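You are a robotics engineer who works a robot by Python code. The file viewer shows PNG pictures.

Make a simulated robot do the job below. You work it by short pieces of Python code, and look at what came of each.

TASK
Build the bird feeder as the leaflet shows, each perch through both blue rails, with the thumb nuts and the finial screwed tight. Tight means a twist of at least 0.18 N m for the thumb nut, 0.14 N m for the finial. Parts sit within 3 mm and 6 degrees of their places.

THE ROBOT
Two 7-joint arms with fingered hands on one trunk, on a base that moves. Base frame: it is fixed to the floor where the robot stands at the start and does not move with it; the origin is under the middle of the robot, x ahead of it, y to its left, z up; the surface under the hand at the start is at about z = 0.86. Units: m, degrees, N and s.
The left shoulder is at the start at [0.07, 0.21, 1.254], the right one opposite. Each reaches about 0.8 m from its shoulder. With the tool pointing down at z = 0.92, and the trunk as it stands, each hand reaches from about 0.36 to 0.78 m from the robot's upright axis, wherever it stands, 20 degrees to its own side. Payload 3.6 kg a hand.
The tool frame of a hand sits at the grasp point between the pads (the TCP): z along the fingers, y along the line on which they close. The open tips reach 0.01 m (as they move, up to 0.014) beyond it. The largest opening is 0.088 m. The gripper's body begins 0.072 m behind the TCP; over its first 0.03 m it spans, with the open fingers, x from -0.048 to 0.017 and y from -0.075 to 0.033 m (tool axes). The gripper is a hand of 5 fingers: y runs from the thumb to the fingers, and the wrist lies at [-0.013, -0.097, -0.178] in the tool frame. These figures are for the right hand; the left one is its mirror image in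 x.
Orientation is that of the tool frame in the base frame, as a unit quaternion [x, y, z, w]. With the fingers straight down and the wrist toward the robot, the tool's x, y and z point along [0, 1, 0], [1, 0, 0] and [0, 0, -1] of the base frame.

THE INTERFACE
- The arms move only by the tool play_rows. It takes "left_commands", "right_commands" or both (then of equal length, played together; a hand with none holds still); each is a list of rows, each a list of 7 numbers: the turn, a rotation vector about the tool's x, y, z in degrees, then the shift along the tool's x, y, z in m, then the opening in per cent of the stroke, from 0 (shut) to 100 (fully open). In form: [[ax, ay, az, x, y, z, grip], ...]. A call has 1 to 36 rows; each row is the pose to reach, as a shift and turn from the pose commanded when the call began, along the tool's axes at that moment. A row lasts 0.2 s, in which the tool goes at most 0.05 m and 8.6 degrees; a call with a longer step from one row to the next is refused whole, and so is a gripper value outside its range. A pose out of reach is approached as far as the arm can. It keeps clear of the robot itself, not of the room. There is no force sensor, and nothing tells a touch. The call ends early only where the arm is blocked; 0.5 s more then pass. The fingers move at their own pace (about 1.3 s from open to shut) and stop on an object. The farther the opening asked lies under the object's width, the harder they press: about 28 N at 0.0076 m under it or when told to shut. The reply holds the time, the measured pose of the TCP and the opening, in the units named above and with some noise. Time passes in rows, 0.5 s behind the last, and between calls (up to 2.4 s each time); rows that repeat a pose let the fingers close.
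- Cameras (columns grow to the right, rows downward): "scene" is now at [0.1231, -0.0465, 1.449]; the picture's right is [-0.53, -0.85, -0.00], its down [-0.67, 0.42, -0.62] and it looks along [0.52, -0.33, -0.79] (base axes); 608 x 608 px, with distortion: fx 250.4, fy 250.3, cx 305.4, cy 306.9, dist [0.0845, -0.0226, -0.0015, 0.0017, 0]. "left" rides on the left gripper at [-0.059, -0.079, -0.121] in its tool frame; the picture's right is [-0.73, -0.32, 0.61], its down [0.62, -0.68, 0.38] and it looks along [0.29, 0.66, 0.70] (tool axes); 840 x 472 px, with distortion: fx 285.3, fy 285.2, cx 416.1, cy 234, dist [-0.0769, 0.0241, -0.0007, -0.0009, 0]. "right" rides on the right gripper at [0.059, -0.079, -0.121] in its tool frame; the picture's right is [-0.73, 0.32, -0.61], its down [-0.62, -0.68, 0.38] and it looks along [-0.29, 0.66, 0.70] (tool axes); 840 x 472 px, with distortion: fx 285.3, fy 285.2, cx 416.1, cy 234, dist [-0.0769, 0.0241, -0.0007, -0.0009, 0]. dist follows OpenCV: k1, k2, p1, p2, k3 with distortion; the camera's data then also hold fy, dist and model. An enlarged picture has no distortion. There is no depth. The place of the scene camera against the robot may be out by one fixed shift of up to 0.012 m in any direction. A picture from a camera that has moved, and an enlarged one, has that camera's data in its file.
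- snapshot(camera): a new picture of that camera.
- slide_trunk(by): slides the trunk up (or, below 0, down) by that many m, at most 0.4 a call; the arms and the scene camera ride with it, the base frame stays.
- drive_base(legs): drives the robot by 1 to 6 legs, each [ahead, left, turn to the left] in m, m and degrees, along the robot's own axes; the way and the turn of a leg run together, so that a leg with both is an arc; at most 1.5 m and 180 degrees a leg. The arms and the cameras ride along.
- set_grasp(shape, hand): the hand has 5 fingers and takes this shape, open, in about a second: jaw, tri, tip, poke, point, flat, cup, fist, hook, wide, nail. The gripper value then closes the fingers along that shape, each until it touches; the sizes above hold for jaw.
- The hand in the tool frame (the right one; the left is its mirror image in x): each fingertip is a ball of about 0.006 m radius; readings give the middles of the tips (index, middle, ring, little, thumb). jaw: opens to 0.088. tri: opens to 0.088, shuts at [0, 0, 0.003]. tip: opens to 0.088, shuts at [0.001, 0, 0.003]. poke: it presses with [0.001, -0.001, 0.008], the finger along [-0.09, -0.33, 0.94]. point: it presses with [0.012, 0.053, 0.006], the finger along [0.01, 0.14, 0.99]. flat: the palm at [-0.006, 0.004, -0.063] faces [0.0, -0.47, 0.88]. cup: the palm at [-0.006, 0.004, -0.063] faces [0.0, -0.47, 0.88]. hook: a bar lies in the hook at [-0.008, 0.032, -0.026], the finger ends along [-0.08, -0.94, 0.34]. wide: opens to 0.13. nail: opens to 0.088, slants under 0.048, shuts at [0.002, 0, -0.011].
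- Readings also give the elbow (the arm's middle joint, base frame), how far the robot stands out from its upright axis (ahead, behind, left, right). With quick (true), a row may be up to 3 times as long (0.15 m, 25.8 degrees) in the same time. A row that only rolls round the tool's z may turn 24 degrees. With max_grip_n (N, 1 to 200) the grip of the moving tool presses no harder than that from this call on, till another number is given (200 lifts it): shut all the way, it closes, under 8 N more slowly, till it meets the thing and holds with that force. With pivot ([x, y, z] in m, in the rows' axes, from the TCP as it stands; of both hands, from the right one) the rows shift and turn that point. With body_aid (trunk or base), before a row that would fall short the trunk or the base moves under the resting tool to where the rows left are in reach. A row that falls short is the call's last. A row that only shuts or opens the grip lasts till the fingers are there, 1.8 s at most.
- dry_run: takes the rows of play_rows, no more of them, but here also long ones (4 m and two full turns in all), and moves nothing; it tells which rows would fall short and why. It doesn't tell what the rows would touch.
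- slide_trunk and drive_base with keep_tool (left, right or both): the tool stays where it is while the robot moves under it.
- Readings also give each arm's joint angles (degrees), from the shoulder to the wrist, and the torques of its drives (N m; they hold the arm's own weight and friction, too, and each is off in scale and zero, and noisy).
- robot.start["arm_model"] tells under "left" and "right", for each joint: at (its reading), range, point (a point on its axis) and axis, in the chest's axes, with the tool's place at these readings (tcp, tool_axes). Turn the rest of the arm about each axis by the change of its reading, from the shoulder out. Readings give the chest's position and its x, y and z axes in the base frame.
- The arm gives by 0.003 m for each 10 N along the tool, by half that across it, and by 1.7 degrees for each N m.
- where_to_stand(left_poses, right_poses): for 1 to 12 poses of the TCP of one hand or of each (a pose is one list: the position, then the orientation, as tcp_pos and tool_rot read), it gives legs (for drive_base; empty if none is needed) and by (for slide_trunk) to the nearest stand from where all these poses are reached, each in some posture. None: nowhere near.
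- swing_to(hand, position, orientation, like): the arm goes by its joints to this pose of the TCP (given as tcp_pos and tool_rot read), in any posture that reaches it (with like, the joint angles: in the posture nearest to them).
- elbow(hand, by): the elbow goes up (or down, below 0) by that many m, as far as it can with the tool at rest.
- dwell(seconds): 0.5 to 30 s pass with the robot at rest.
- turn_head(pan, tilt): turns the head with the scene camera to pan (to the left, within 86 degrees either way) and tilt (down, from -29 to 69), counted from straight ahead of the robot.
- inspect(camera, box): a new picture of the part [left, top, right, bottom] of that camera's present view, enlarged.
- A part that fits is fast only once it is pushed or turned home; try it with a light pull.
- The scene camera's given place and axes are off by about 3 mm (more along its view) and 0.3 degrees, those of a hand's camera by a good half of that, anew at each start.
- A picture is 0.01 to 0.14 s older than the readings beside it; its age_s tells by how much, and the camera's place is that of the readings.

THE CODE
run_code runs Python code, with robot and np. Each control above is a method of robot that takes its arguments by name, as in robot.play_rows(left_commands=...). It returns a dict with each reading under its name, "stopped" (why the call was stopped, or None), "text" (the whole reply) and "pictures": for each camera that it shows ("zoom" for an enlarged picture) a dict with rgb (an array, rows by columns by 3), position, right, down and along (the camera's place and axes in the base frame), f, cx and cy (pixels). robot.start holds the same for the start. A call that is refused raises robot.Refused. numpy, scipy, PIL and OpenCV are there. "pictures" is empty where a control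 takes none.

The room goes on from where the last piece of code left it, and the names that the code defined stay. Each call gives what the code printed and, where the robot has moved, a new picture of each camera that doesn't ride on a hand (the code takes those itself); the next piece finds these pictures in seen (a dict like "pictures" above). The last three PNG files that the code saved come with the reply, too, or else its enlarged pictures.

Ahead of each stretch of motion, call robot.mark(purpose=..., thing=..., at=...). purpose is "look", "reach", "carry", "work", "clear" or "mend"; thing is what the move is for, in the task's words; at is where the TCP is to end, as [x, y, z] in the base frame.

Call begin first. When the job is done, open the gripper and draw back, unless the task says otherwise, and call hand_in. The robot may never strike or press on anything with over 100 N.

Request:
begin()

```text
The code runs in /workdir/runs/start0.
time: 0.0
left_tcp_pos: [0.5418, -0.069, 1.1941]
left_tool_rot: [0.707, 0.707, -0.001, 0.0]
left_opening: 0.0877
left_shape: jaw
left_fingertips: [[-0.0047, 0.0494, 0.0015], [0.0087, 0.0499, 0.0024], [0.0237, 0.0503, -0.0006], [0.0366, 0.0478, -0.015], [0.001, -0.0495, 0.0006]]
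left_joint angles: [113.1, 8.2, -96.8, 87.7, 76.4, -80.8, 81.5]
left_joint torques: [12.35, 1.41, 5.85, -1.95, -0.38, 0.14, 0.04]
left_elbow: [0.3538, 0.2265, 1.3741]
right_tcp_pos: [0.3361, -0.46, 1.1783]
right_tool_rot: [0.706, 0.708, 0.003, 0.0]
right_opening: 0.0876
right_shape: jaw
right_fingertips: [[0.0045, 0.0486, 0.0017], [-0.0084, 0.05, 0.003], [-0.0237, 0.0502, -0.0002], [-0.0365, 0.0475, -0.016], [0.0, -0.0505, 0.0011]]
right_joint angles: [-66.4, 66.4, 95.5, 125.7, 90.4, -80.9, 12.3]
right_joint torques: [1.76, 6.47, 3.58, -0.39, -0.06, 0.34, 0.02]
right_elbow: [-0.0178, -0.5031, 1.2191]
trunk travel left (down, up): [-0.79, 0.15]
robot x, y, heading: [-0.0013, 0.0015, -0.3]
stands out: [0.606, 0.267, 0.282, 0.562]
chest position: [0.002, -0.003, 1.2536]
chest axes: [[1.0, 0.0, -0.0019], [0.0, 1.0, 0.0018], [0.0019, -0.0018, 1.0]]
head pan, tilt: [-32.0, 51.7]
at 0 s; pictures: scene
```

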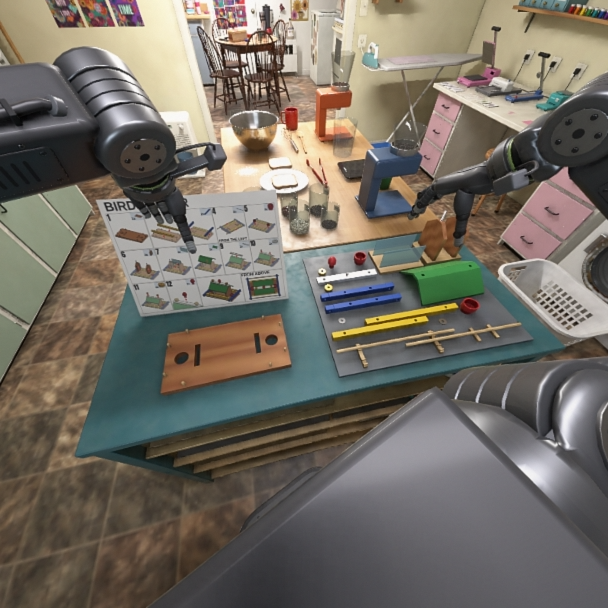

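```python
import numpy as np
from PIL import Image
s=robot.start
print(s.keys())
print(s['arm_model'])
p=s['pictures']['scene']; print({k:v for k,v in p.items() if k!='rgb'})
def save(pic,name,scale=1):
    im=Image.fromarray(pic['rgb'].astype(np.uint8))
    if scale!=1: im=im.resize((int(im.width*scale),int(im.height*scale)),Image.LANCZOS)
    im.save(name)
r=robot.inspect(camera='scene',box=[90,180,300,330]); z1=r['pictures']['zoom']; save(z1,'z1.png'); print(z1['rgb'].shape,{k:v for k,v in z1.items() if k!='rgb'})
r=robot.inspect(camera='scene',box=[295,200,545,390]); z2=r['pictures']['zoom']; save(z2,'z2.png')
r=robot.inspect(camera='scene',box=[150,290,310,410]); z3=r['pictures']['zoom']; save(z3,'z3.png')
```

```text
dict_keys(['stopped', 'text', 'time', 'left_tcp_pos', 'left_tool_rot', 'left_opening', 'left_shape', 'left_fingertips', 'left_joint angles', 'left_joint torques', 'left_elbow', 'right_tcp_pos', 'right_tool_rot', 'right_opening', 'right_shape', 'right_fingertips', 'right_joint angles', 'right_joint torques', 'right_elbow', 'trunk travel left (down, up)', 'robot x, y, heading', 'stands out', 'chest position', 'chest axes', 'head pan, tilt', 'pictures', 'arm_model'])
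{'left': {'at': [113.13, 8.21, -96.78, 87.73, 76.43, -80.85, 81.5], 'range': [[-66.0, 170.0], [-23.0, 147.0], [-147.0, 147.0], [2.0, 144.0], [-164.0, 164.0], [-81.0, 81.0], [-172.0, 172.0]], 'point': [[0.0676, 0.1446, 0.0], [0.0676, 0.2125, -0.0001], [0.1513, 0.2258, 0.0358], [0.3517, 0.228, 0.1182], [0.3978, 0.1423, 0.1263], [0.4399, -0.0511, 0.1193], [0.4731, -0.0512, 0.0755]], 'axis': [[0.0, -1.0, 0.0018], [-0.3947, 0.0017, 0.9188], [-0.9094, -0.1435, -0.3904], [0.3764, 0.1152, -0.9193], [-0.2128, 0.9765, 0.0352], [-0.7882, -0.1502, -0.5968], [-0.604, 0.0026, 0.797]], 'slides': [False, False, False, False, False, False, False], 'tcp': [0.5373, -0.0643, -0.0582], 'tool_axes': [[-0.0004, 1.0, -0.0035], [1.0, 0.0004, 0.0027], [0.0027, -0.0035, -1.0]]}, 'right': {'at': [-66.39, 66.4, 95.46, 125.74, 90.36, -80.94, 12.33], 'range': [[-66.0, 170.0], [-23.0, 147.0], [-147.0, 147.0], [2.0, 144.0], [-164.0, 164.0], [-81.0, 81.0], [-172.0, 172.0]], 'point': [[0.0676, -0.1401, 0.0005], [0.0676, -0.208, 0.0007], [0.0338, -0.2924, -0.014], [-0.0217, -0.5008, -0.035], [0.0634, -0.5094, 0.012], [0.2339, -0.4673, 0.1036], [0.2674, -0.4673, 0.0599]], 'axis': [[0.0, -1.0, 0.0018], [-0.4023, 0.0016, 0.9155], [-0.3665, -0.9167, -0.1594], [-0.4803, 0.0397, 0.8762], [0.8609, 0.2127, 0.4622], [0.171, -0.9765, 0.1309], [0.6087, 0.0003, -0.7934]], 'slides': [False, False, False, False, False, False, False], 'tcp': [0.3323, -0.4547, -0.0734], 'tool_axes': [[-0.0016, 1.0, -0.0008], [1.0, 0.0016, 0.0087], [0.0087, -0.0008, -1.0]]}}
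{'position': array([ 0.1231, -0.0465,  1.449 ]), 'right': array([-5.298e-01, -8.481e-01, -5.000e-04]), 'down': array([-0.6666,  0.4168, -0.618 ]), 'along': array([ 0.5244, -0.3271, -0.7862]), 'f': 250.4, 'cx': 305.4, 'cy': 306.9, 'fy': 250.3, 'dist': array([ 0.0845, -0.0226, -0.0015,  0.0017,  0.    ]), 'model': 'radial', 'age_s': 0.031}
(608, 608, 3) {'position': array([ 0.1231, -0.0465,  1.449 ]), 'right': array([-5.298e-01, -8.481e-01, -5.000e-04]), 'down': array([-0.6666,  0.4168, -0.618 ]), 'along': array([ 0.5244, -0.3271, -0.7862]), 'f': 757.0, 'cx': 624.3, 'cy': 456.9, 'age_s': 0.031}
at 0 s; pictures: z1.png, z2.png, z3.png
```

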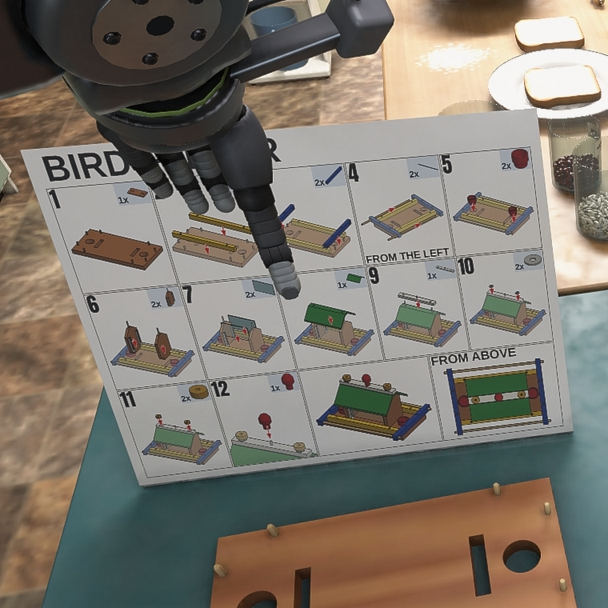

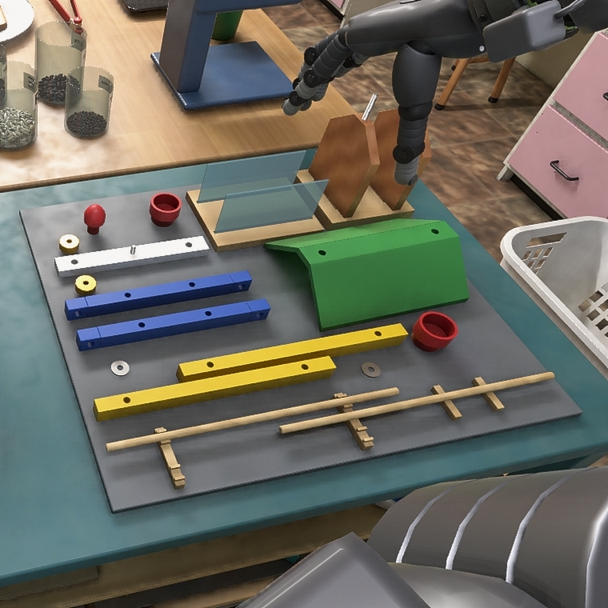

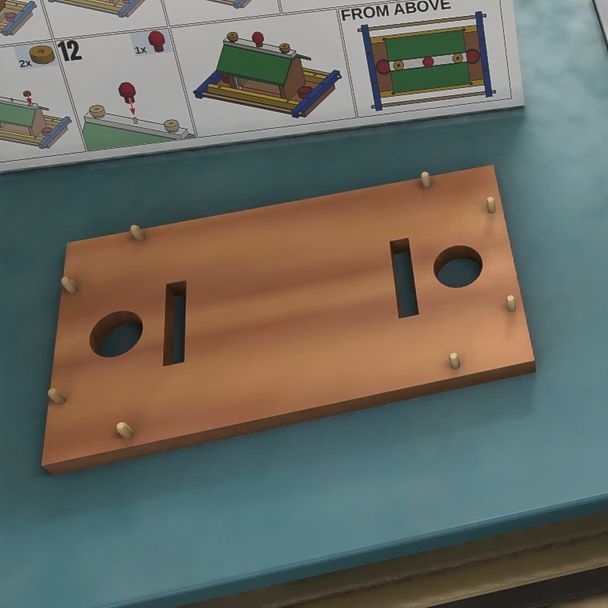

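```python
def zoom(box,name,cam='scene',scale=1):
    r=robot.inspect(camera=cam,box=box); z=r['pictures']['zoom']; save(z,name,scale); return z
za=zoom([100,195,200,295],'z1.png',scale=1.6)
zb=zoom([190,185,290,285],'z2.png',scale=1.6)
zc=zoom([190,225,290,325],'z3.png',scale=1.6)
```

```text
at 0 s; pictures: z1.png, z2.png, z3.png
```

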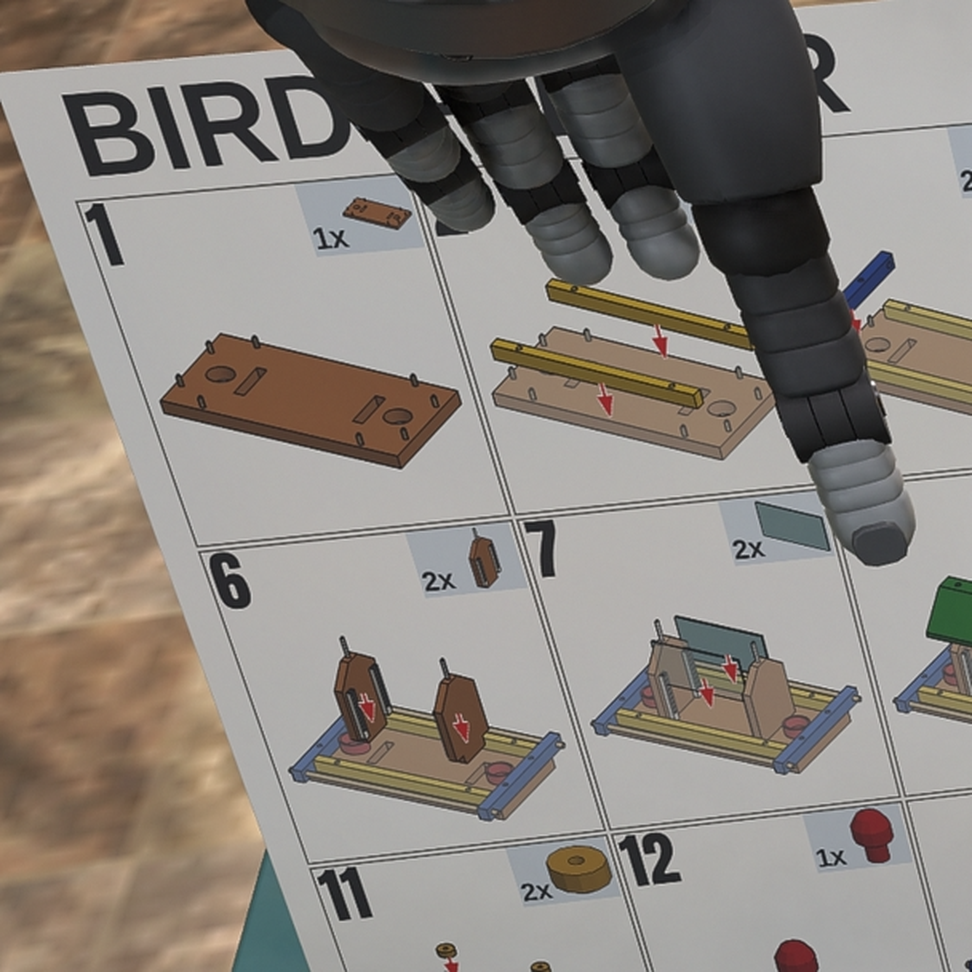

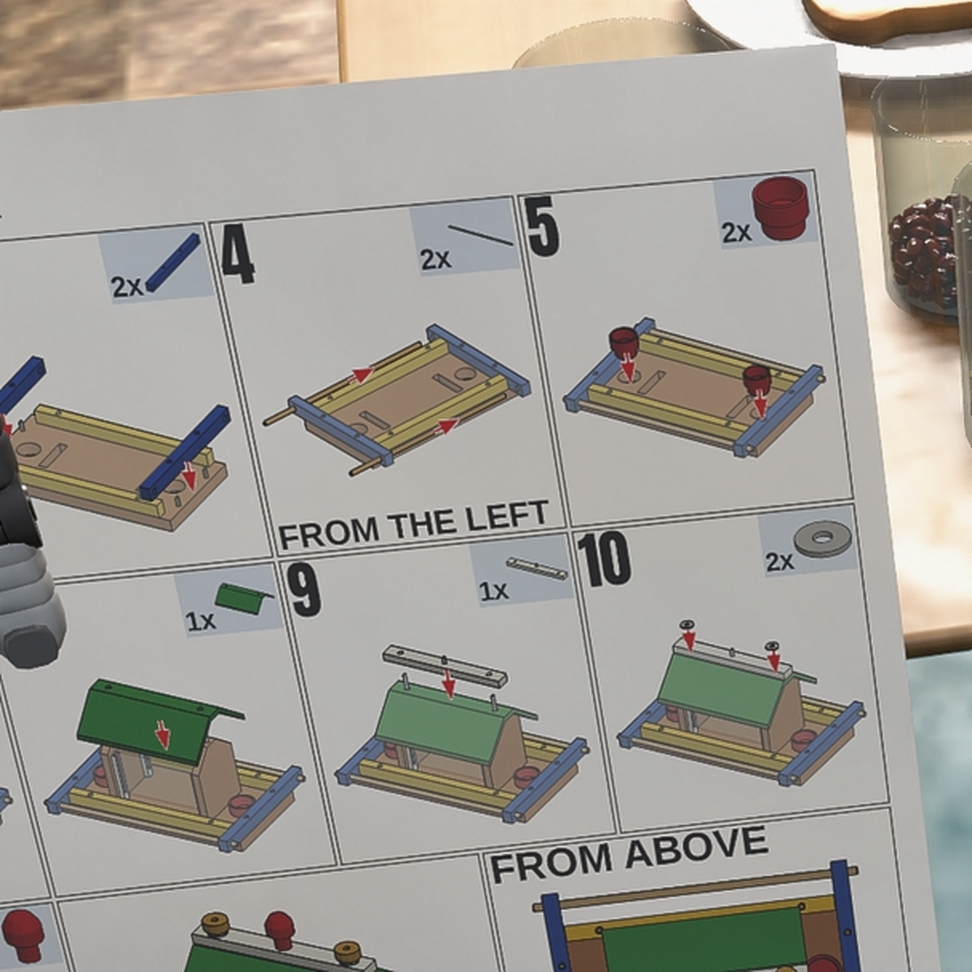

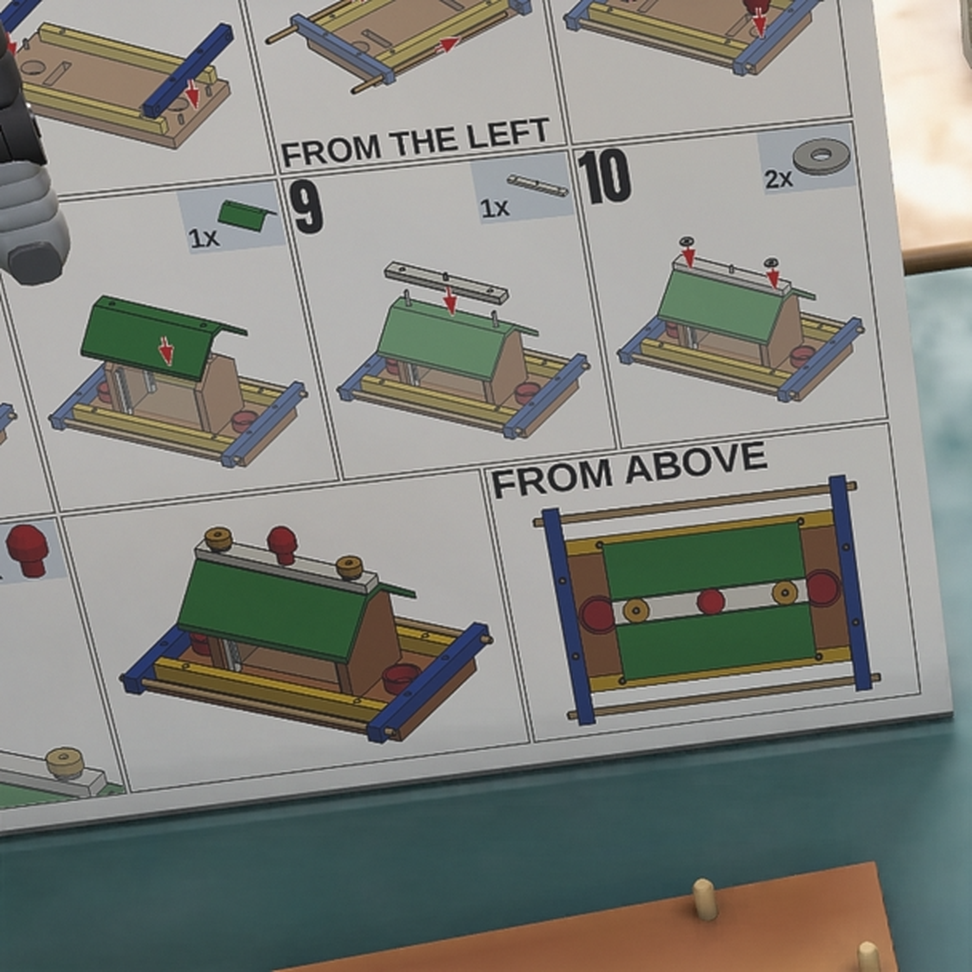

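```python
def snap(cam,name=None,scale=1):
    r=robot.snapshot(camera=cam); p=r['pictures'][cam]
    if name: save(p,name,scale)
    return p
pl=snap('left','z1.png',1.5); pr=snap('right','z2.png',1.5)
for p in (pl,pr): print({k:v for k,v in p.items() if k!='rgb'})
```

```text
{'position': array([ 0.4619, -0.1263,  1.3145]), 'right': array([-0.3238, -0.7261, -0.6065]), 'down': array([-0.6817,  0.6236, -0.3827]), 'along': array([ 0.6561,  0.2896, -0.6969]), 'f': 285.3, 'cx': 416.1, 'cy': 234.0, 'fy': 285.2, 'dist': array([-0.0769,  0.0241, -0.0007, -0.0009,  0.    ]), 'model': 'radial', 'age_s': 0.026}
{'position': array([ 0.2566, -0.4   ,  1.2984]), 'right': array([ 0.3221, -0.7279,  0.6055]), 'down': array([-0.6779, -0.6236, -0.3892]), 'along': array([ 0.6608, -0.2852, -0.6943]), 'f': 285.3, 'cx': 416.1, 'cy': 234.0, 'fy': 285.2, 'dist': array([-0.0769,  0.0241, -0.0007, -0.0009,  0.    ]), 'model': 'radial', 'age_s': 0.041}
at 0 s; pictures: z1.png, z2.png
```

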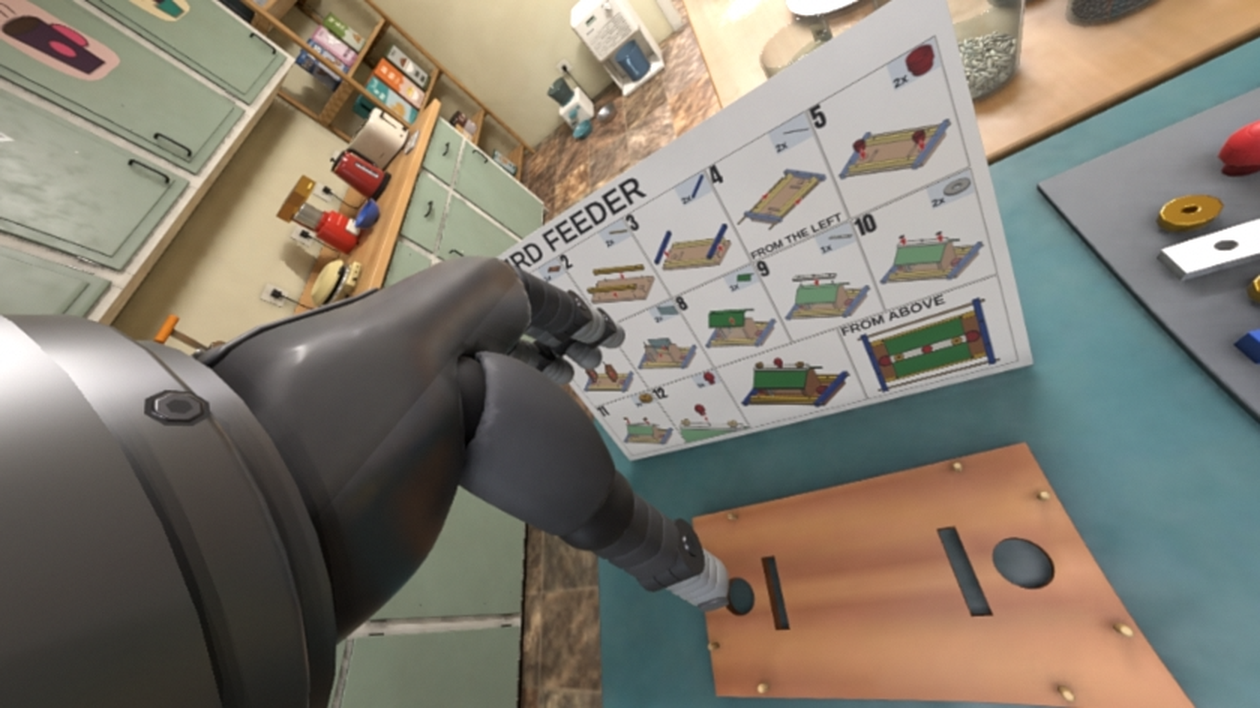

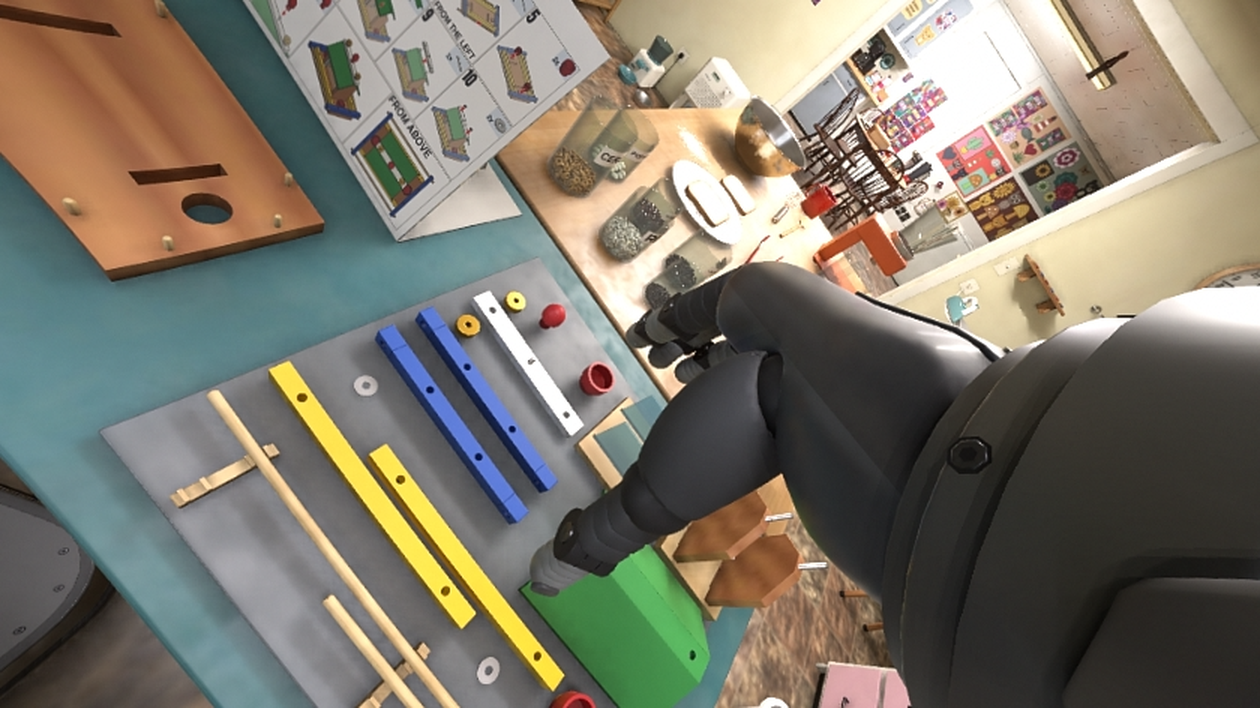

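```python
zoom([370,120,500,250],'z1.png','left',1.3)
zoom([470,60,660,250],'z2.png','left',1.3)
zoom([125,260,225,320],'z3.png','scene',1.6)
```

```text
at 0 s; pictures: z1.png, z2.png, z3.png
```

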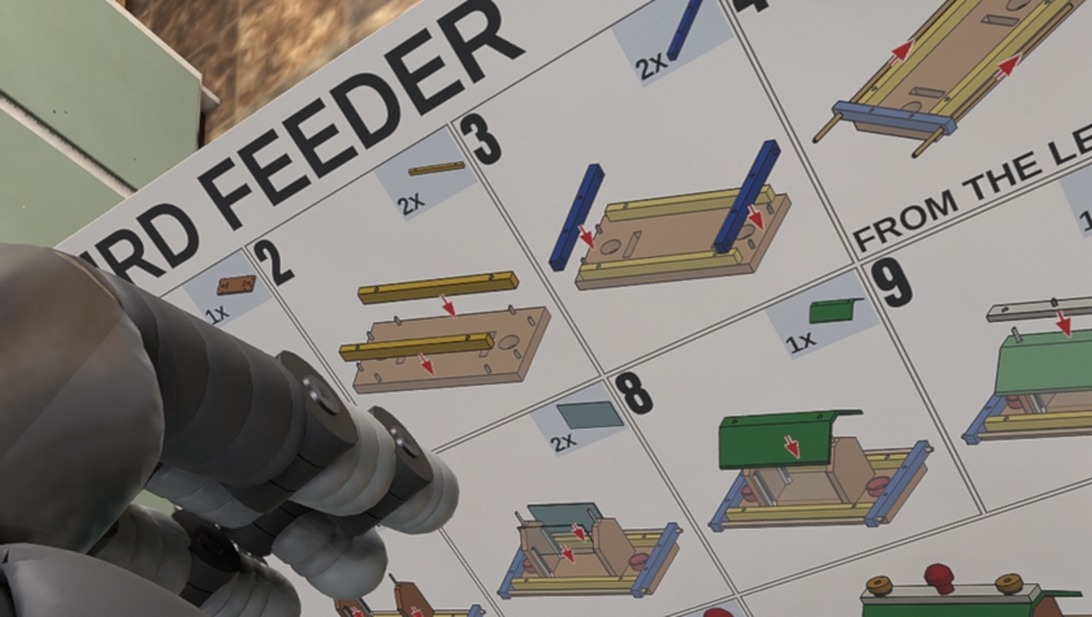

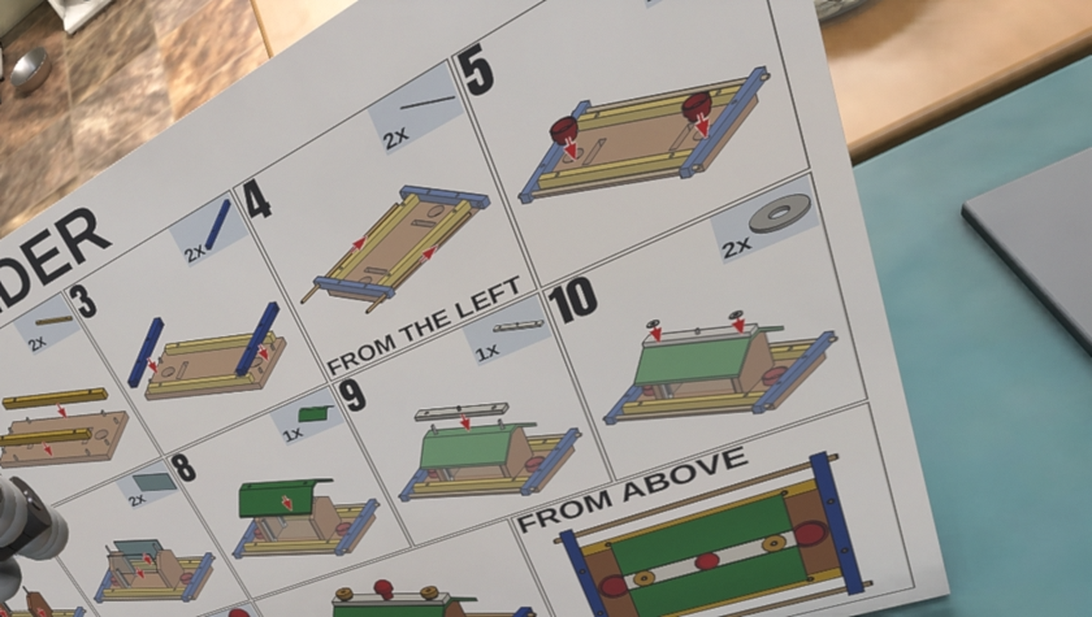

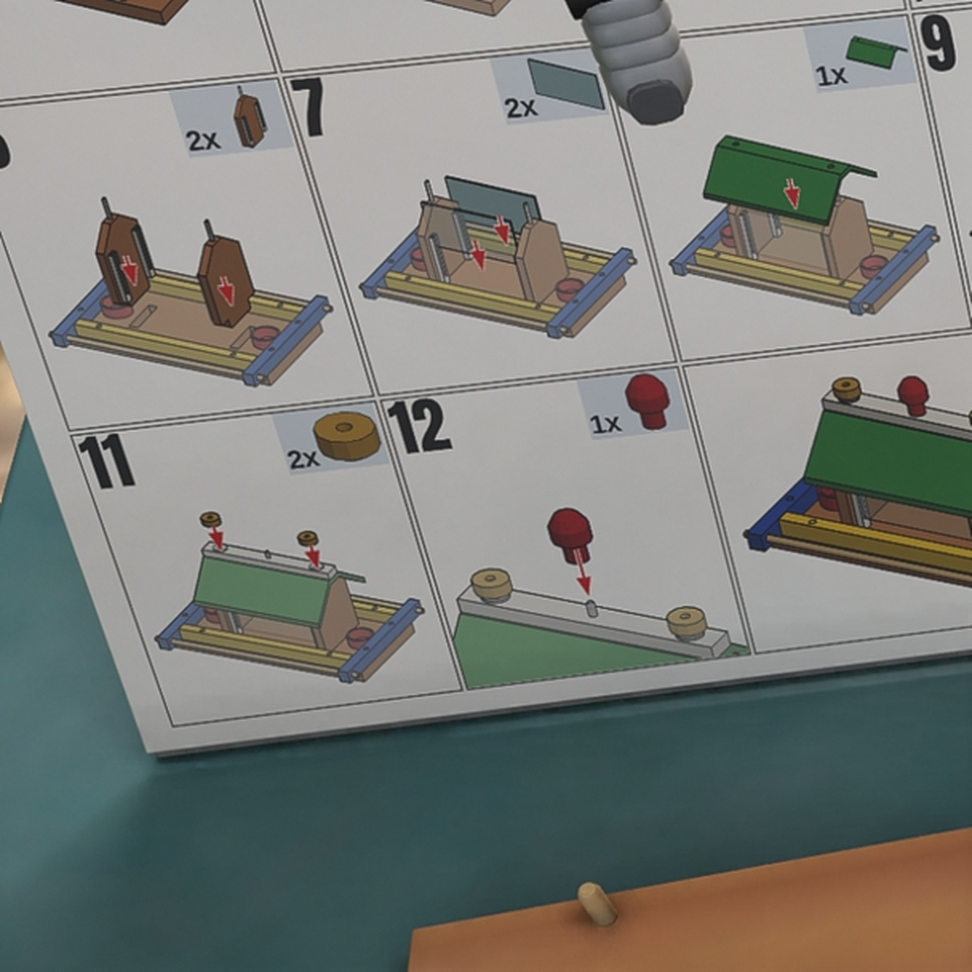

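```python
S1=zoom([305,245,405,345],'z1.png','scene',1.6)
S2=zoom([385,200,490,305],'z2.png','scene',1.6)
S3=zoom([425,270,535,380],'z3.png','scene',1.6)
```

```text
at 0 s; pictures: z1.png, z2.png, z3.png
```

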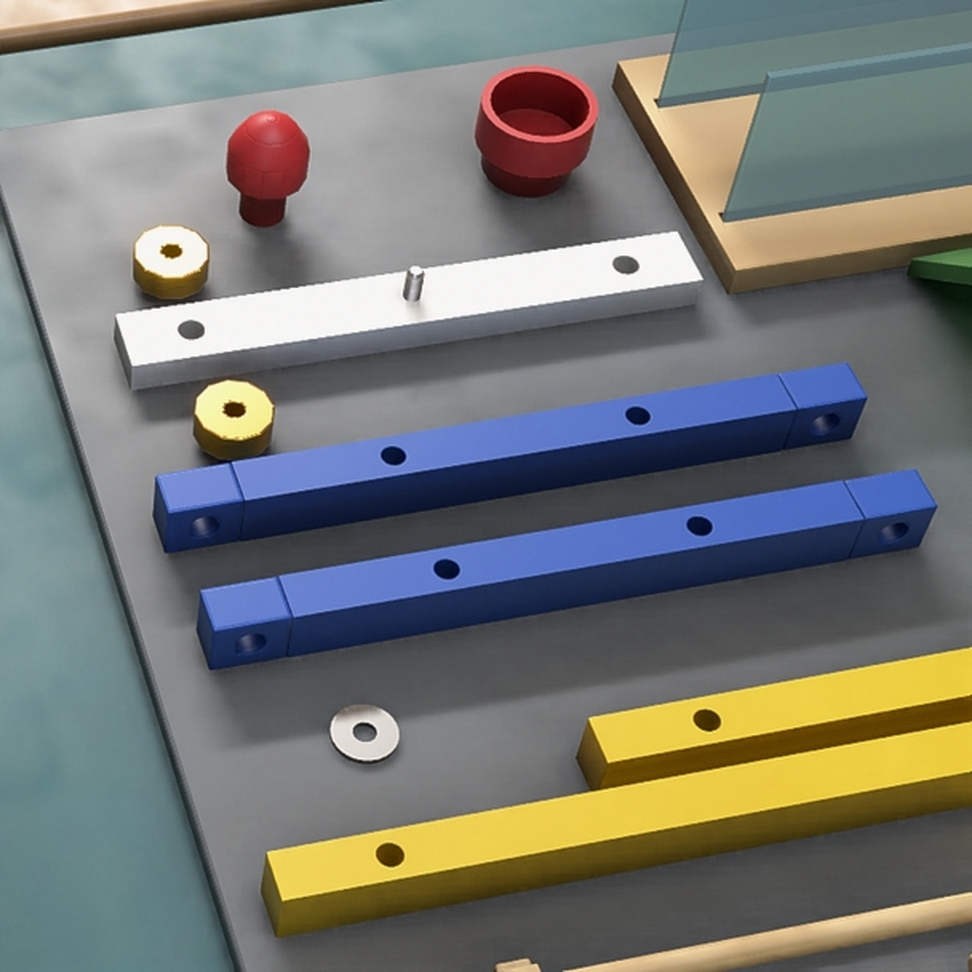

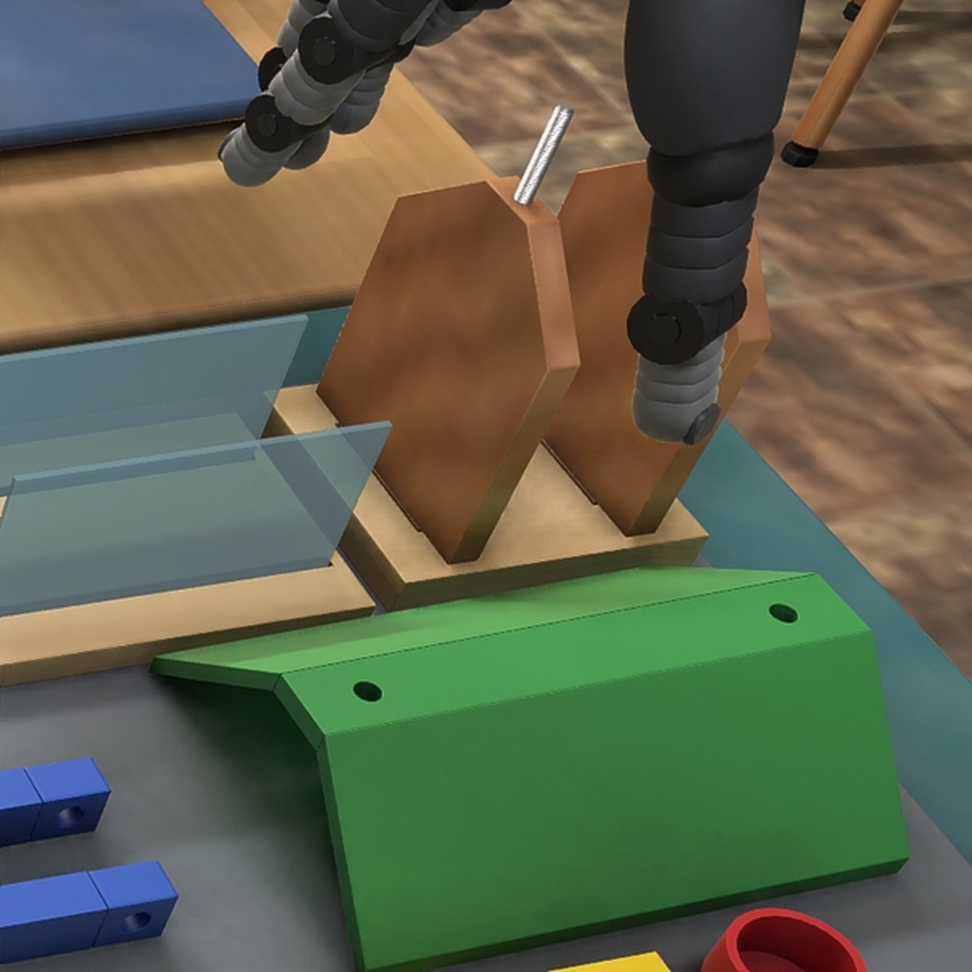

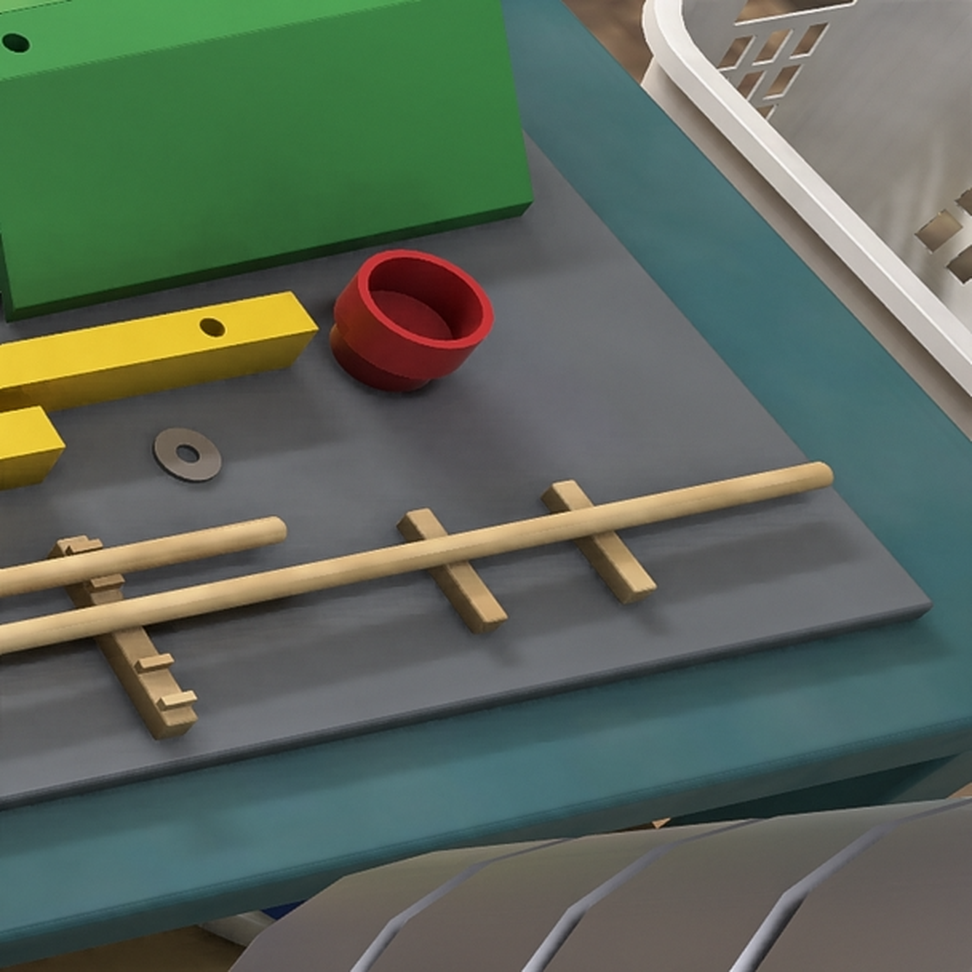

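```python
import cv2
from scipy.spatial.transform import Rotation as Rot
np.set_printoptions(precision=4,suppress=True,linewidth=170)
def ray(p,u,v,scale=1):
    if scale!=1: u=(u+0.5)/scale-0.5; v=(v+0.5)/scale-0.5
    fx=p['f']; fy=p.get('fy',fx)
    if 'dist' in p and p['dist'] is not None:
        K=np.array([[fx,0,p['cx']],[0,fy,p['cy']],[0,0,1.]])
        q=cv2.undistortPointsIter(np.array([[[u,v]]],float),K,np.array(p['dist'],float),None,None,(3,50,1e-10))[0,0]
        x,y=q
    else:
        x=(u-p['cx'])/fx; y=(v-p['cy'])/fy
    d=x*np.array(p['right'])+y*np.array(p['down'])+np.array(p['along'])
    return np.array(p['position'],float),d/np.linalg.norm(d)
def onz(p,u,v,z,scale=1):
    o,d=ray(p,u,v,scale); return o+d*(z-o[2])/d[2]
def tri(*rays):
    A=np.zeros((3,3));b=np.zeros(3)
    for o,d in rays:
        M=np.eye(3)-np.outer(d,d);A+=M;b+=M@o
    x=np.linalg.solve(A,b)
    err=[np.linalg.norm(np.cross(x-o,d)) for o,d in rays]
    return x,np.array(err)
def proj(p,X,scale=1):
    X=np.atleast_2d(X)-np.array(p['position'])
    x=X@np.array(p['right']);y=X@np.array(p['down']);z=X@np.array(p['along'])
    x=x/z;y=y/z
    if 'dist' in p and p['dist'] is not None:
        k1,k2,p1,p2,k3=p['dist'];r2=x*x+y*y;f=1+k1*r2+k2*r2**2+k3*r2**3
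        x,y=x*f+2*p1*x*y+p2*(r2+2*x*x),y*f+p1*(r2+2*y*y)+2*p2*x*y
    uv=np.stack([x*p['f']+p['cx'],y*p.get('fy',p['f'])+p['cy']],-1)
    return (uv+0.5)*scale-0.5
R1=zoom([230,160,440,370],'z1.png','right',1.3)
R2=zoom([50,220,330,470],'z2.png','right',1.3)
R3=zoom([0,0,240,200],'z3.png','right',1.3)
print(R1['rgb'].shape,R2['rgb'].shape,R3['rgb'].shape)
```

```text
(475, 840, 3) (475, 840, 3) (475, 840, 3)
at 0 s; pictures: z1.png, z2.png, z3.png
```

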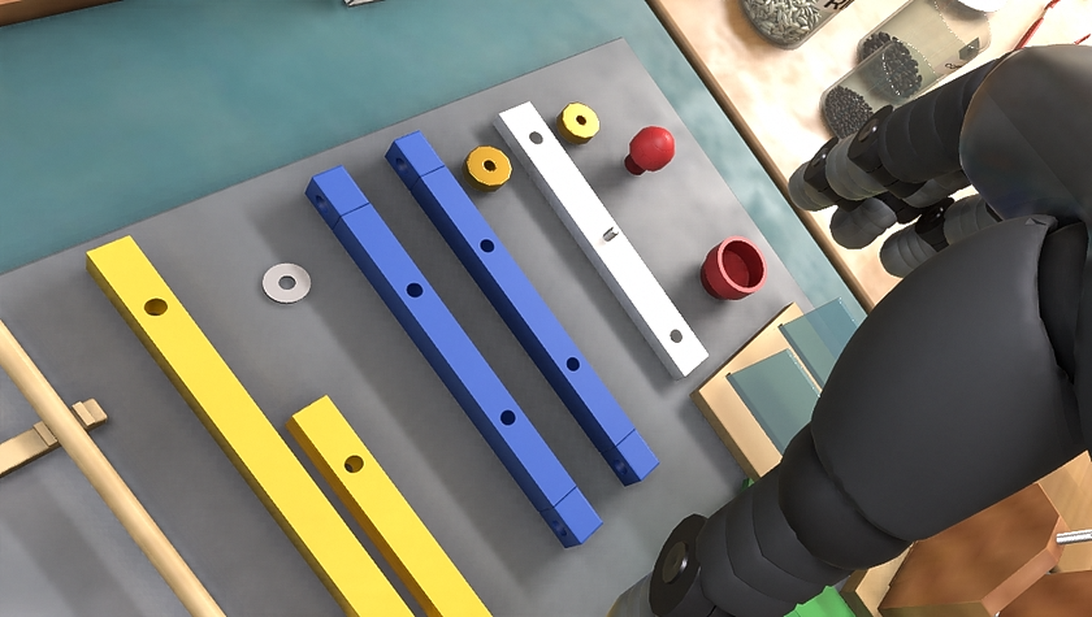

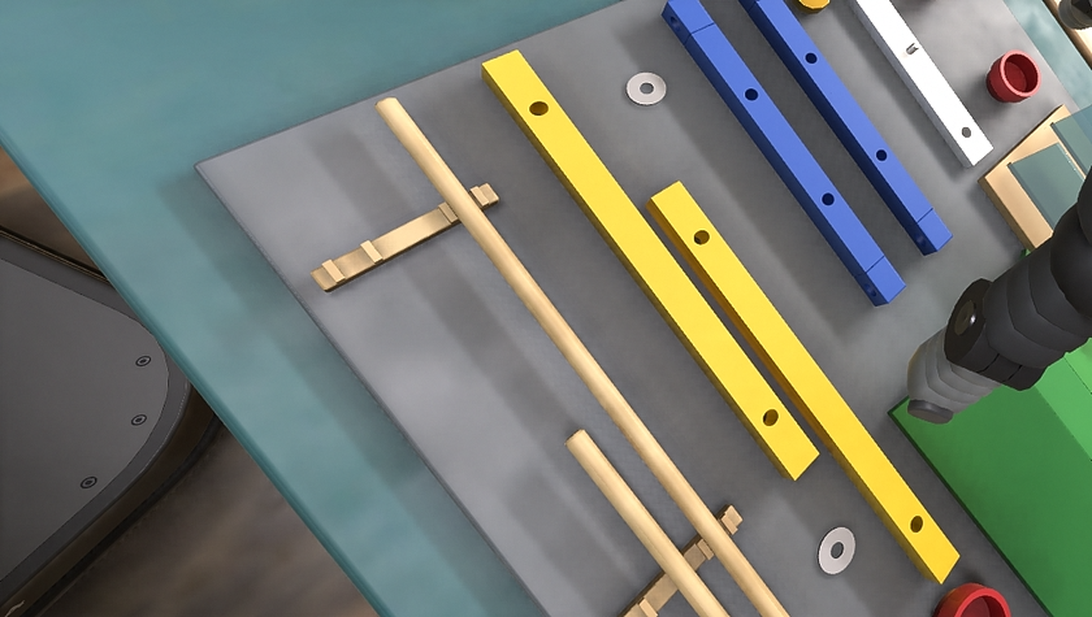

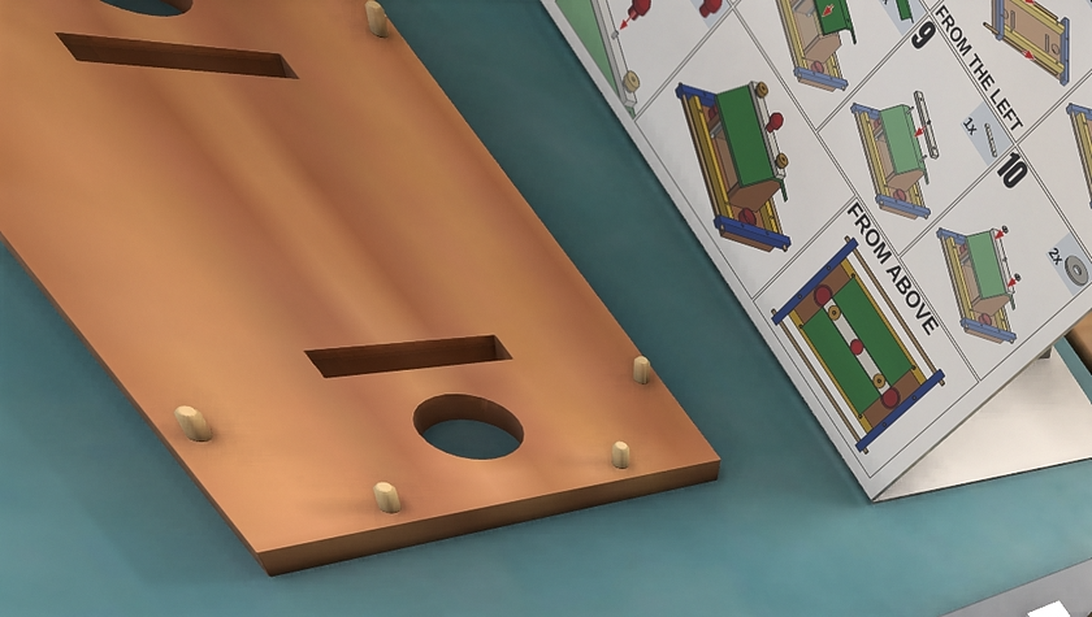

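```python
C={'blueF1':((393,455),(487,245)),'blueF2':((637,415),(573,364)),'blueN1':((446,569),(415,290)),'blueN2':((699,525),(508,417)),
'wh1':((191,329),(535,138)),'wh2':((625,264),(676,336)),'nutA':((171,250),(580,120)),'nutB':((234,409),(489,165)),'wash1':((364,731),(287,283)),
'yN1':((390,854),(156,306)),'yF1':((707,719),(353,463))}
for k,(a,b) in C.items():
    x,e=tri(ray(S1,*a,1.6),ray(R1,*b,1.3)); print(k,x,e)
B1=zoom([150,305,240,400],'z1.png','scene',1.6)
B2=zoom([215,295,305,390],'z2.png','scene',1.6)
L1=zoom([440,260,840,472],'z3.png','left',1.5)
```

```text
blueF1 [ 0.4908 -0.4173  0.8761] [0.0002 0.0002]
blueF2 [ 0.4647 -0.4956  0.8728] [0.0007 0.0007]
blueN1 [ 0.446  -0.4033  0.8753] [0.0005 0.0005]
blueN2 [ 0.4189 -0.4807  0.8739] [0.0008 0.0008]
wh1 [ 0.5751 -0.3994  0.8688] [0.0002 0.0002]
wh2 [ 0.5258 -0.5456  0.8636] [0.0005 0.0005]
nutA [ 0.6079 -0.4136  0.8709] [0.0001 0.0001]
nutB [ 0.5369 -0.3895  0.8709] [0.0001 0.0001]
wash1 [ 0.419  -0.3547  0.8592] [0.0009 0.0009]
yN1 [ 0.3728 -0.3257  0.8785] [0.0007 0.0007]
yF1 [ 0.3613 -0.4315  0.8767] [0.0011 0.0011]
at 0 s; pictures: z1.png, z2.png, z3.png
```

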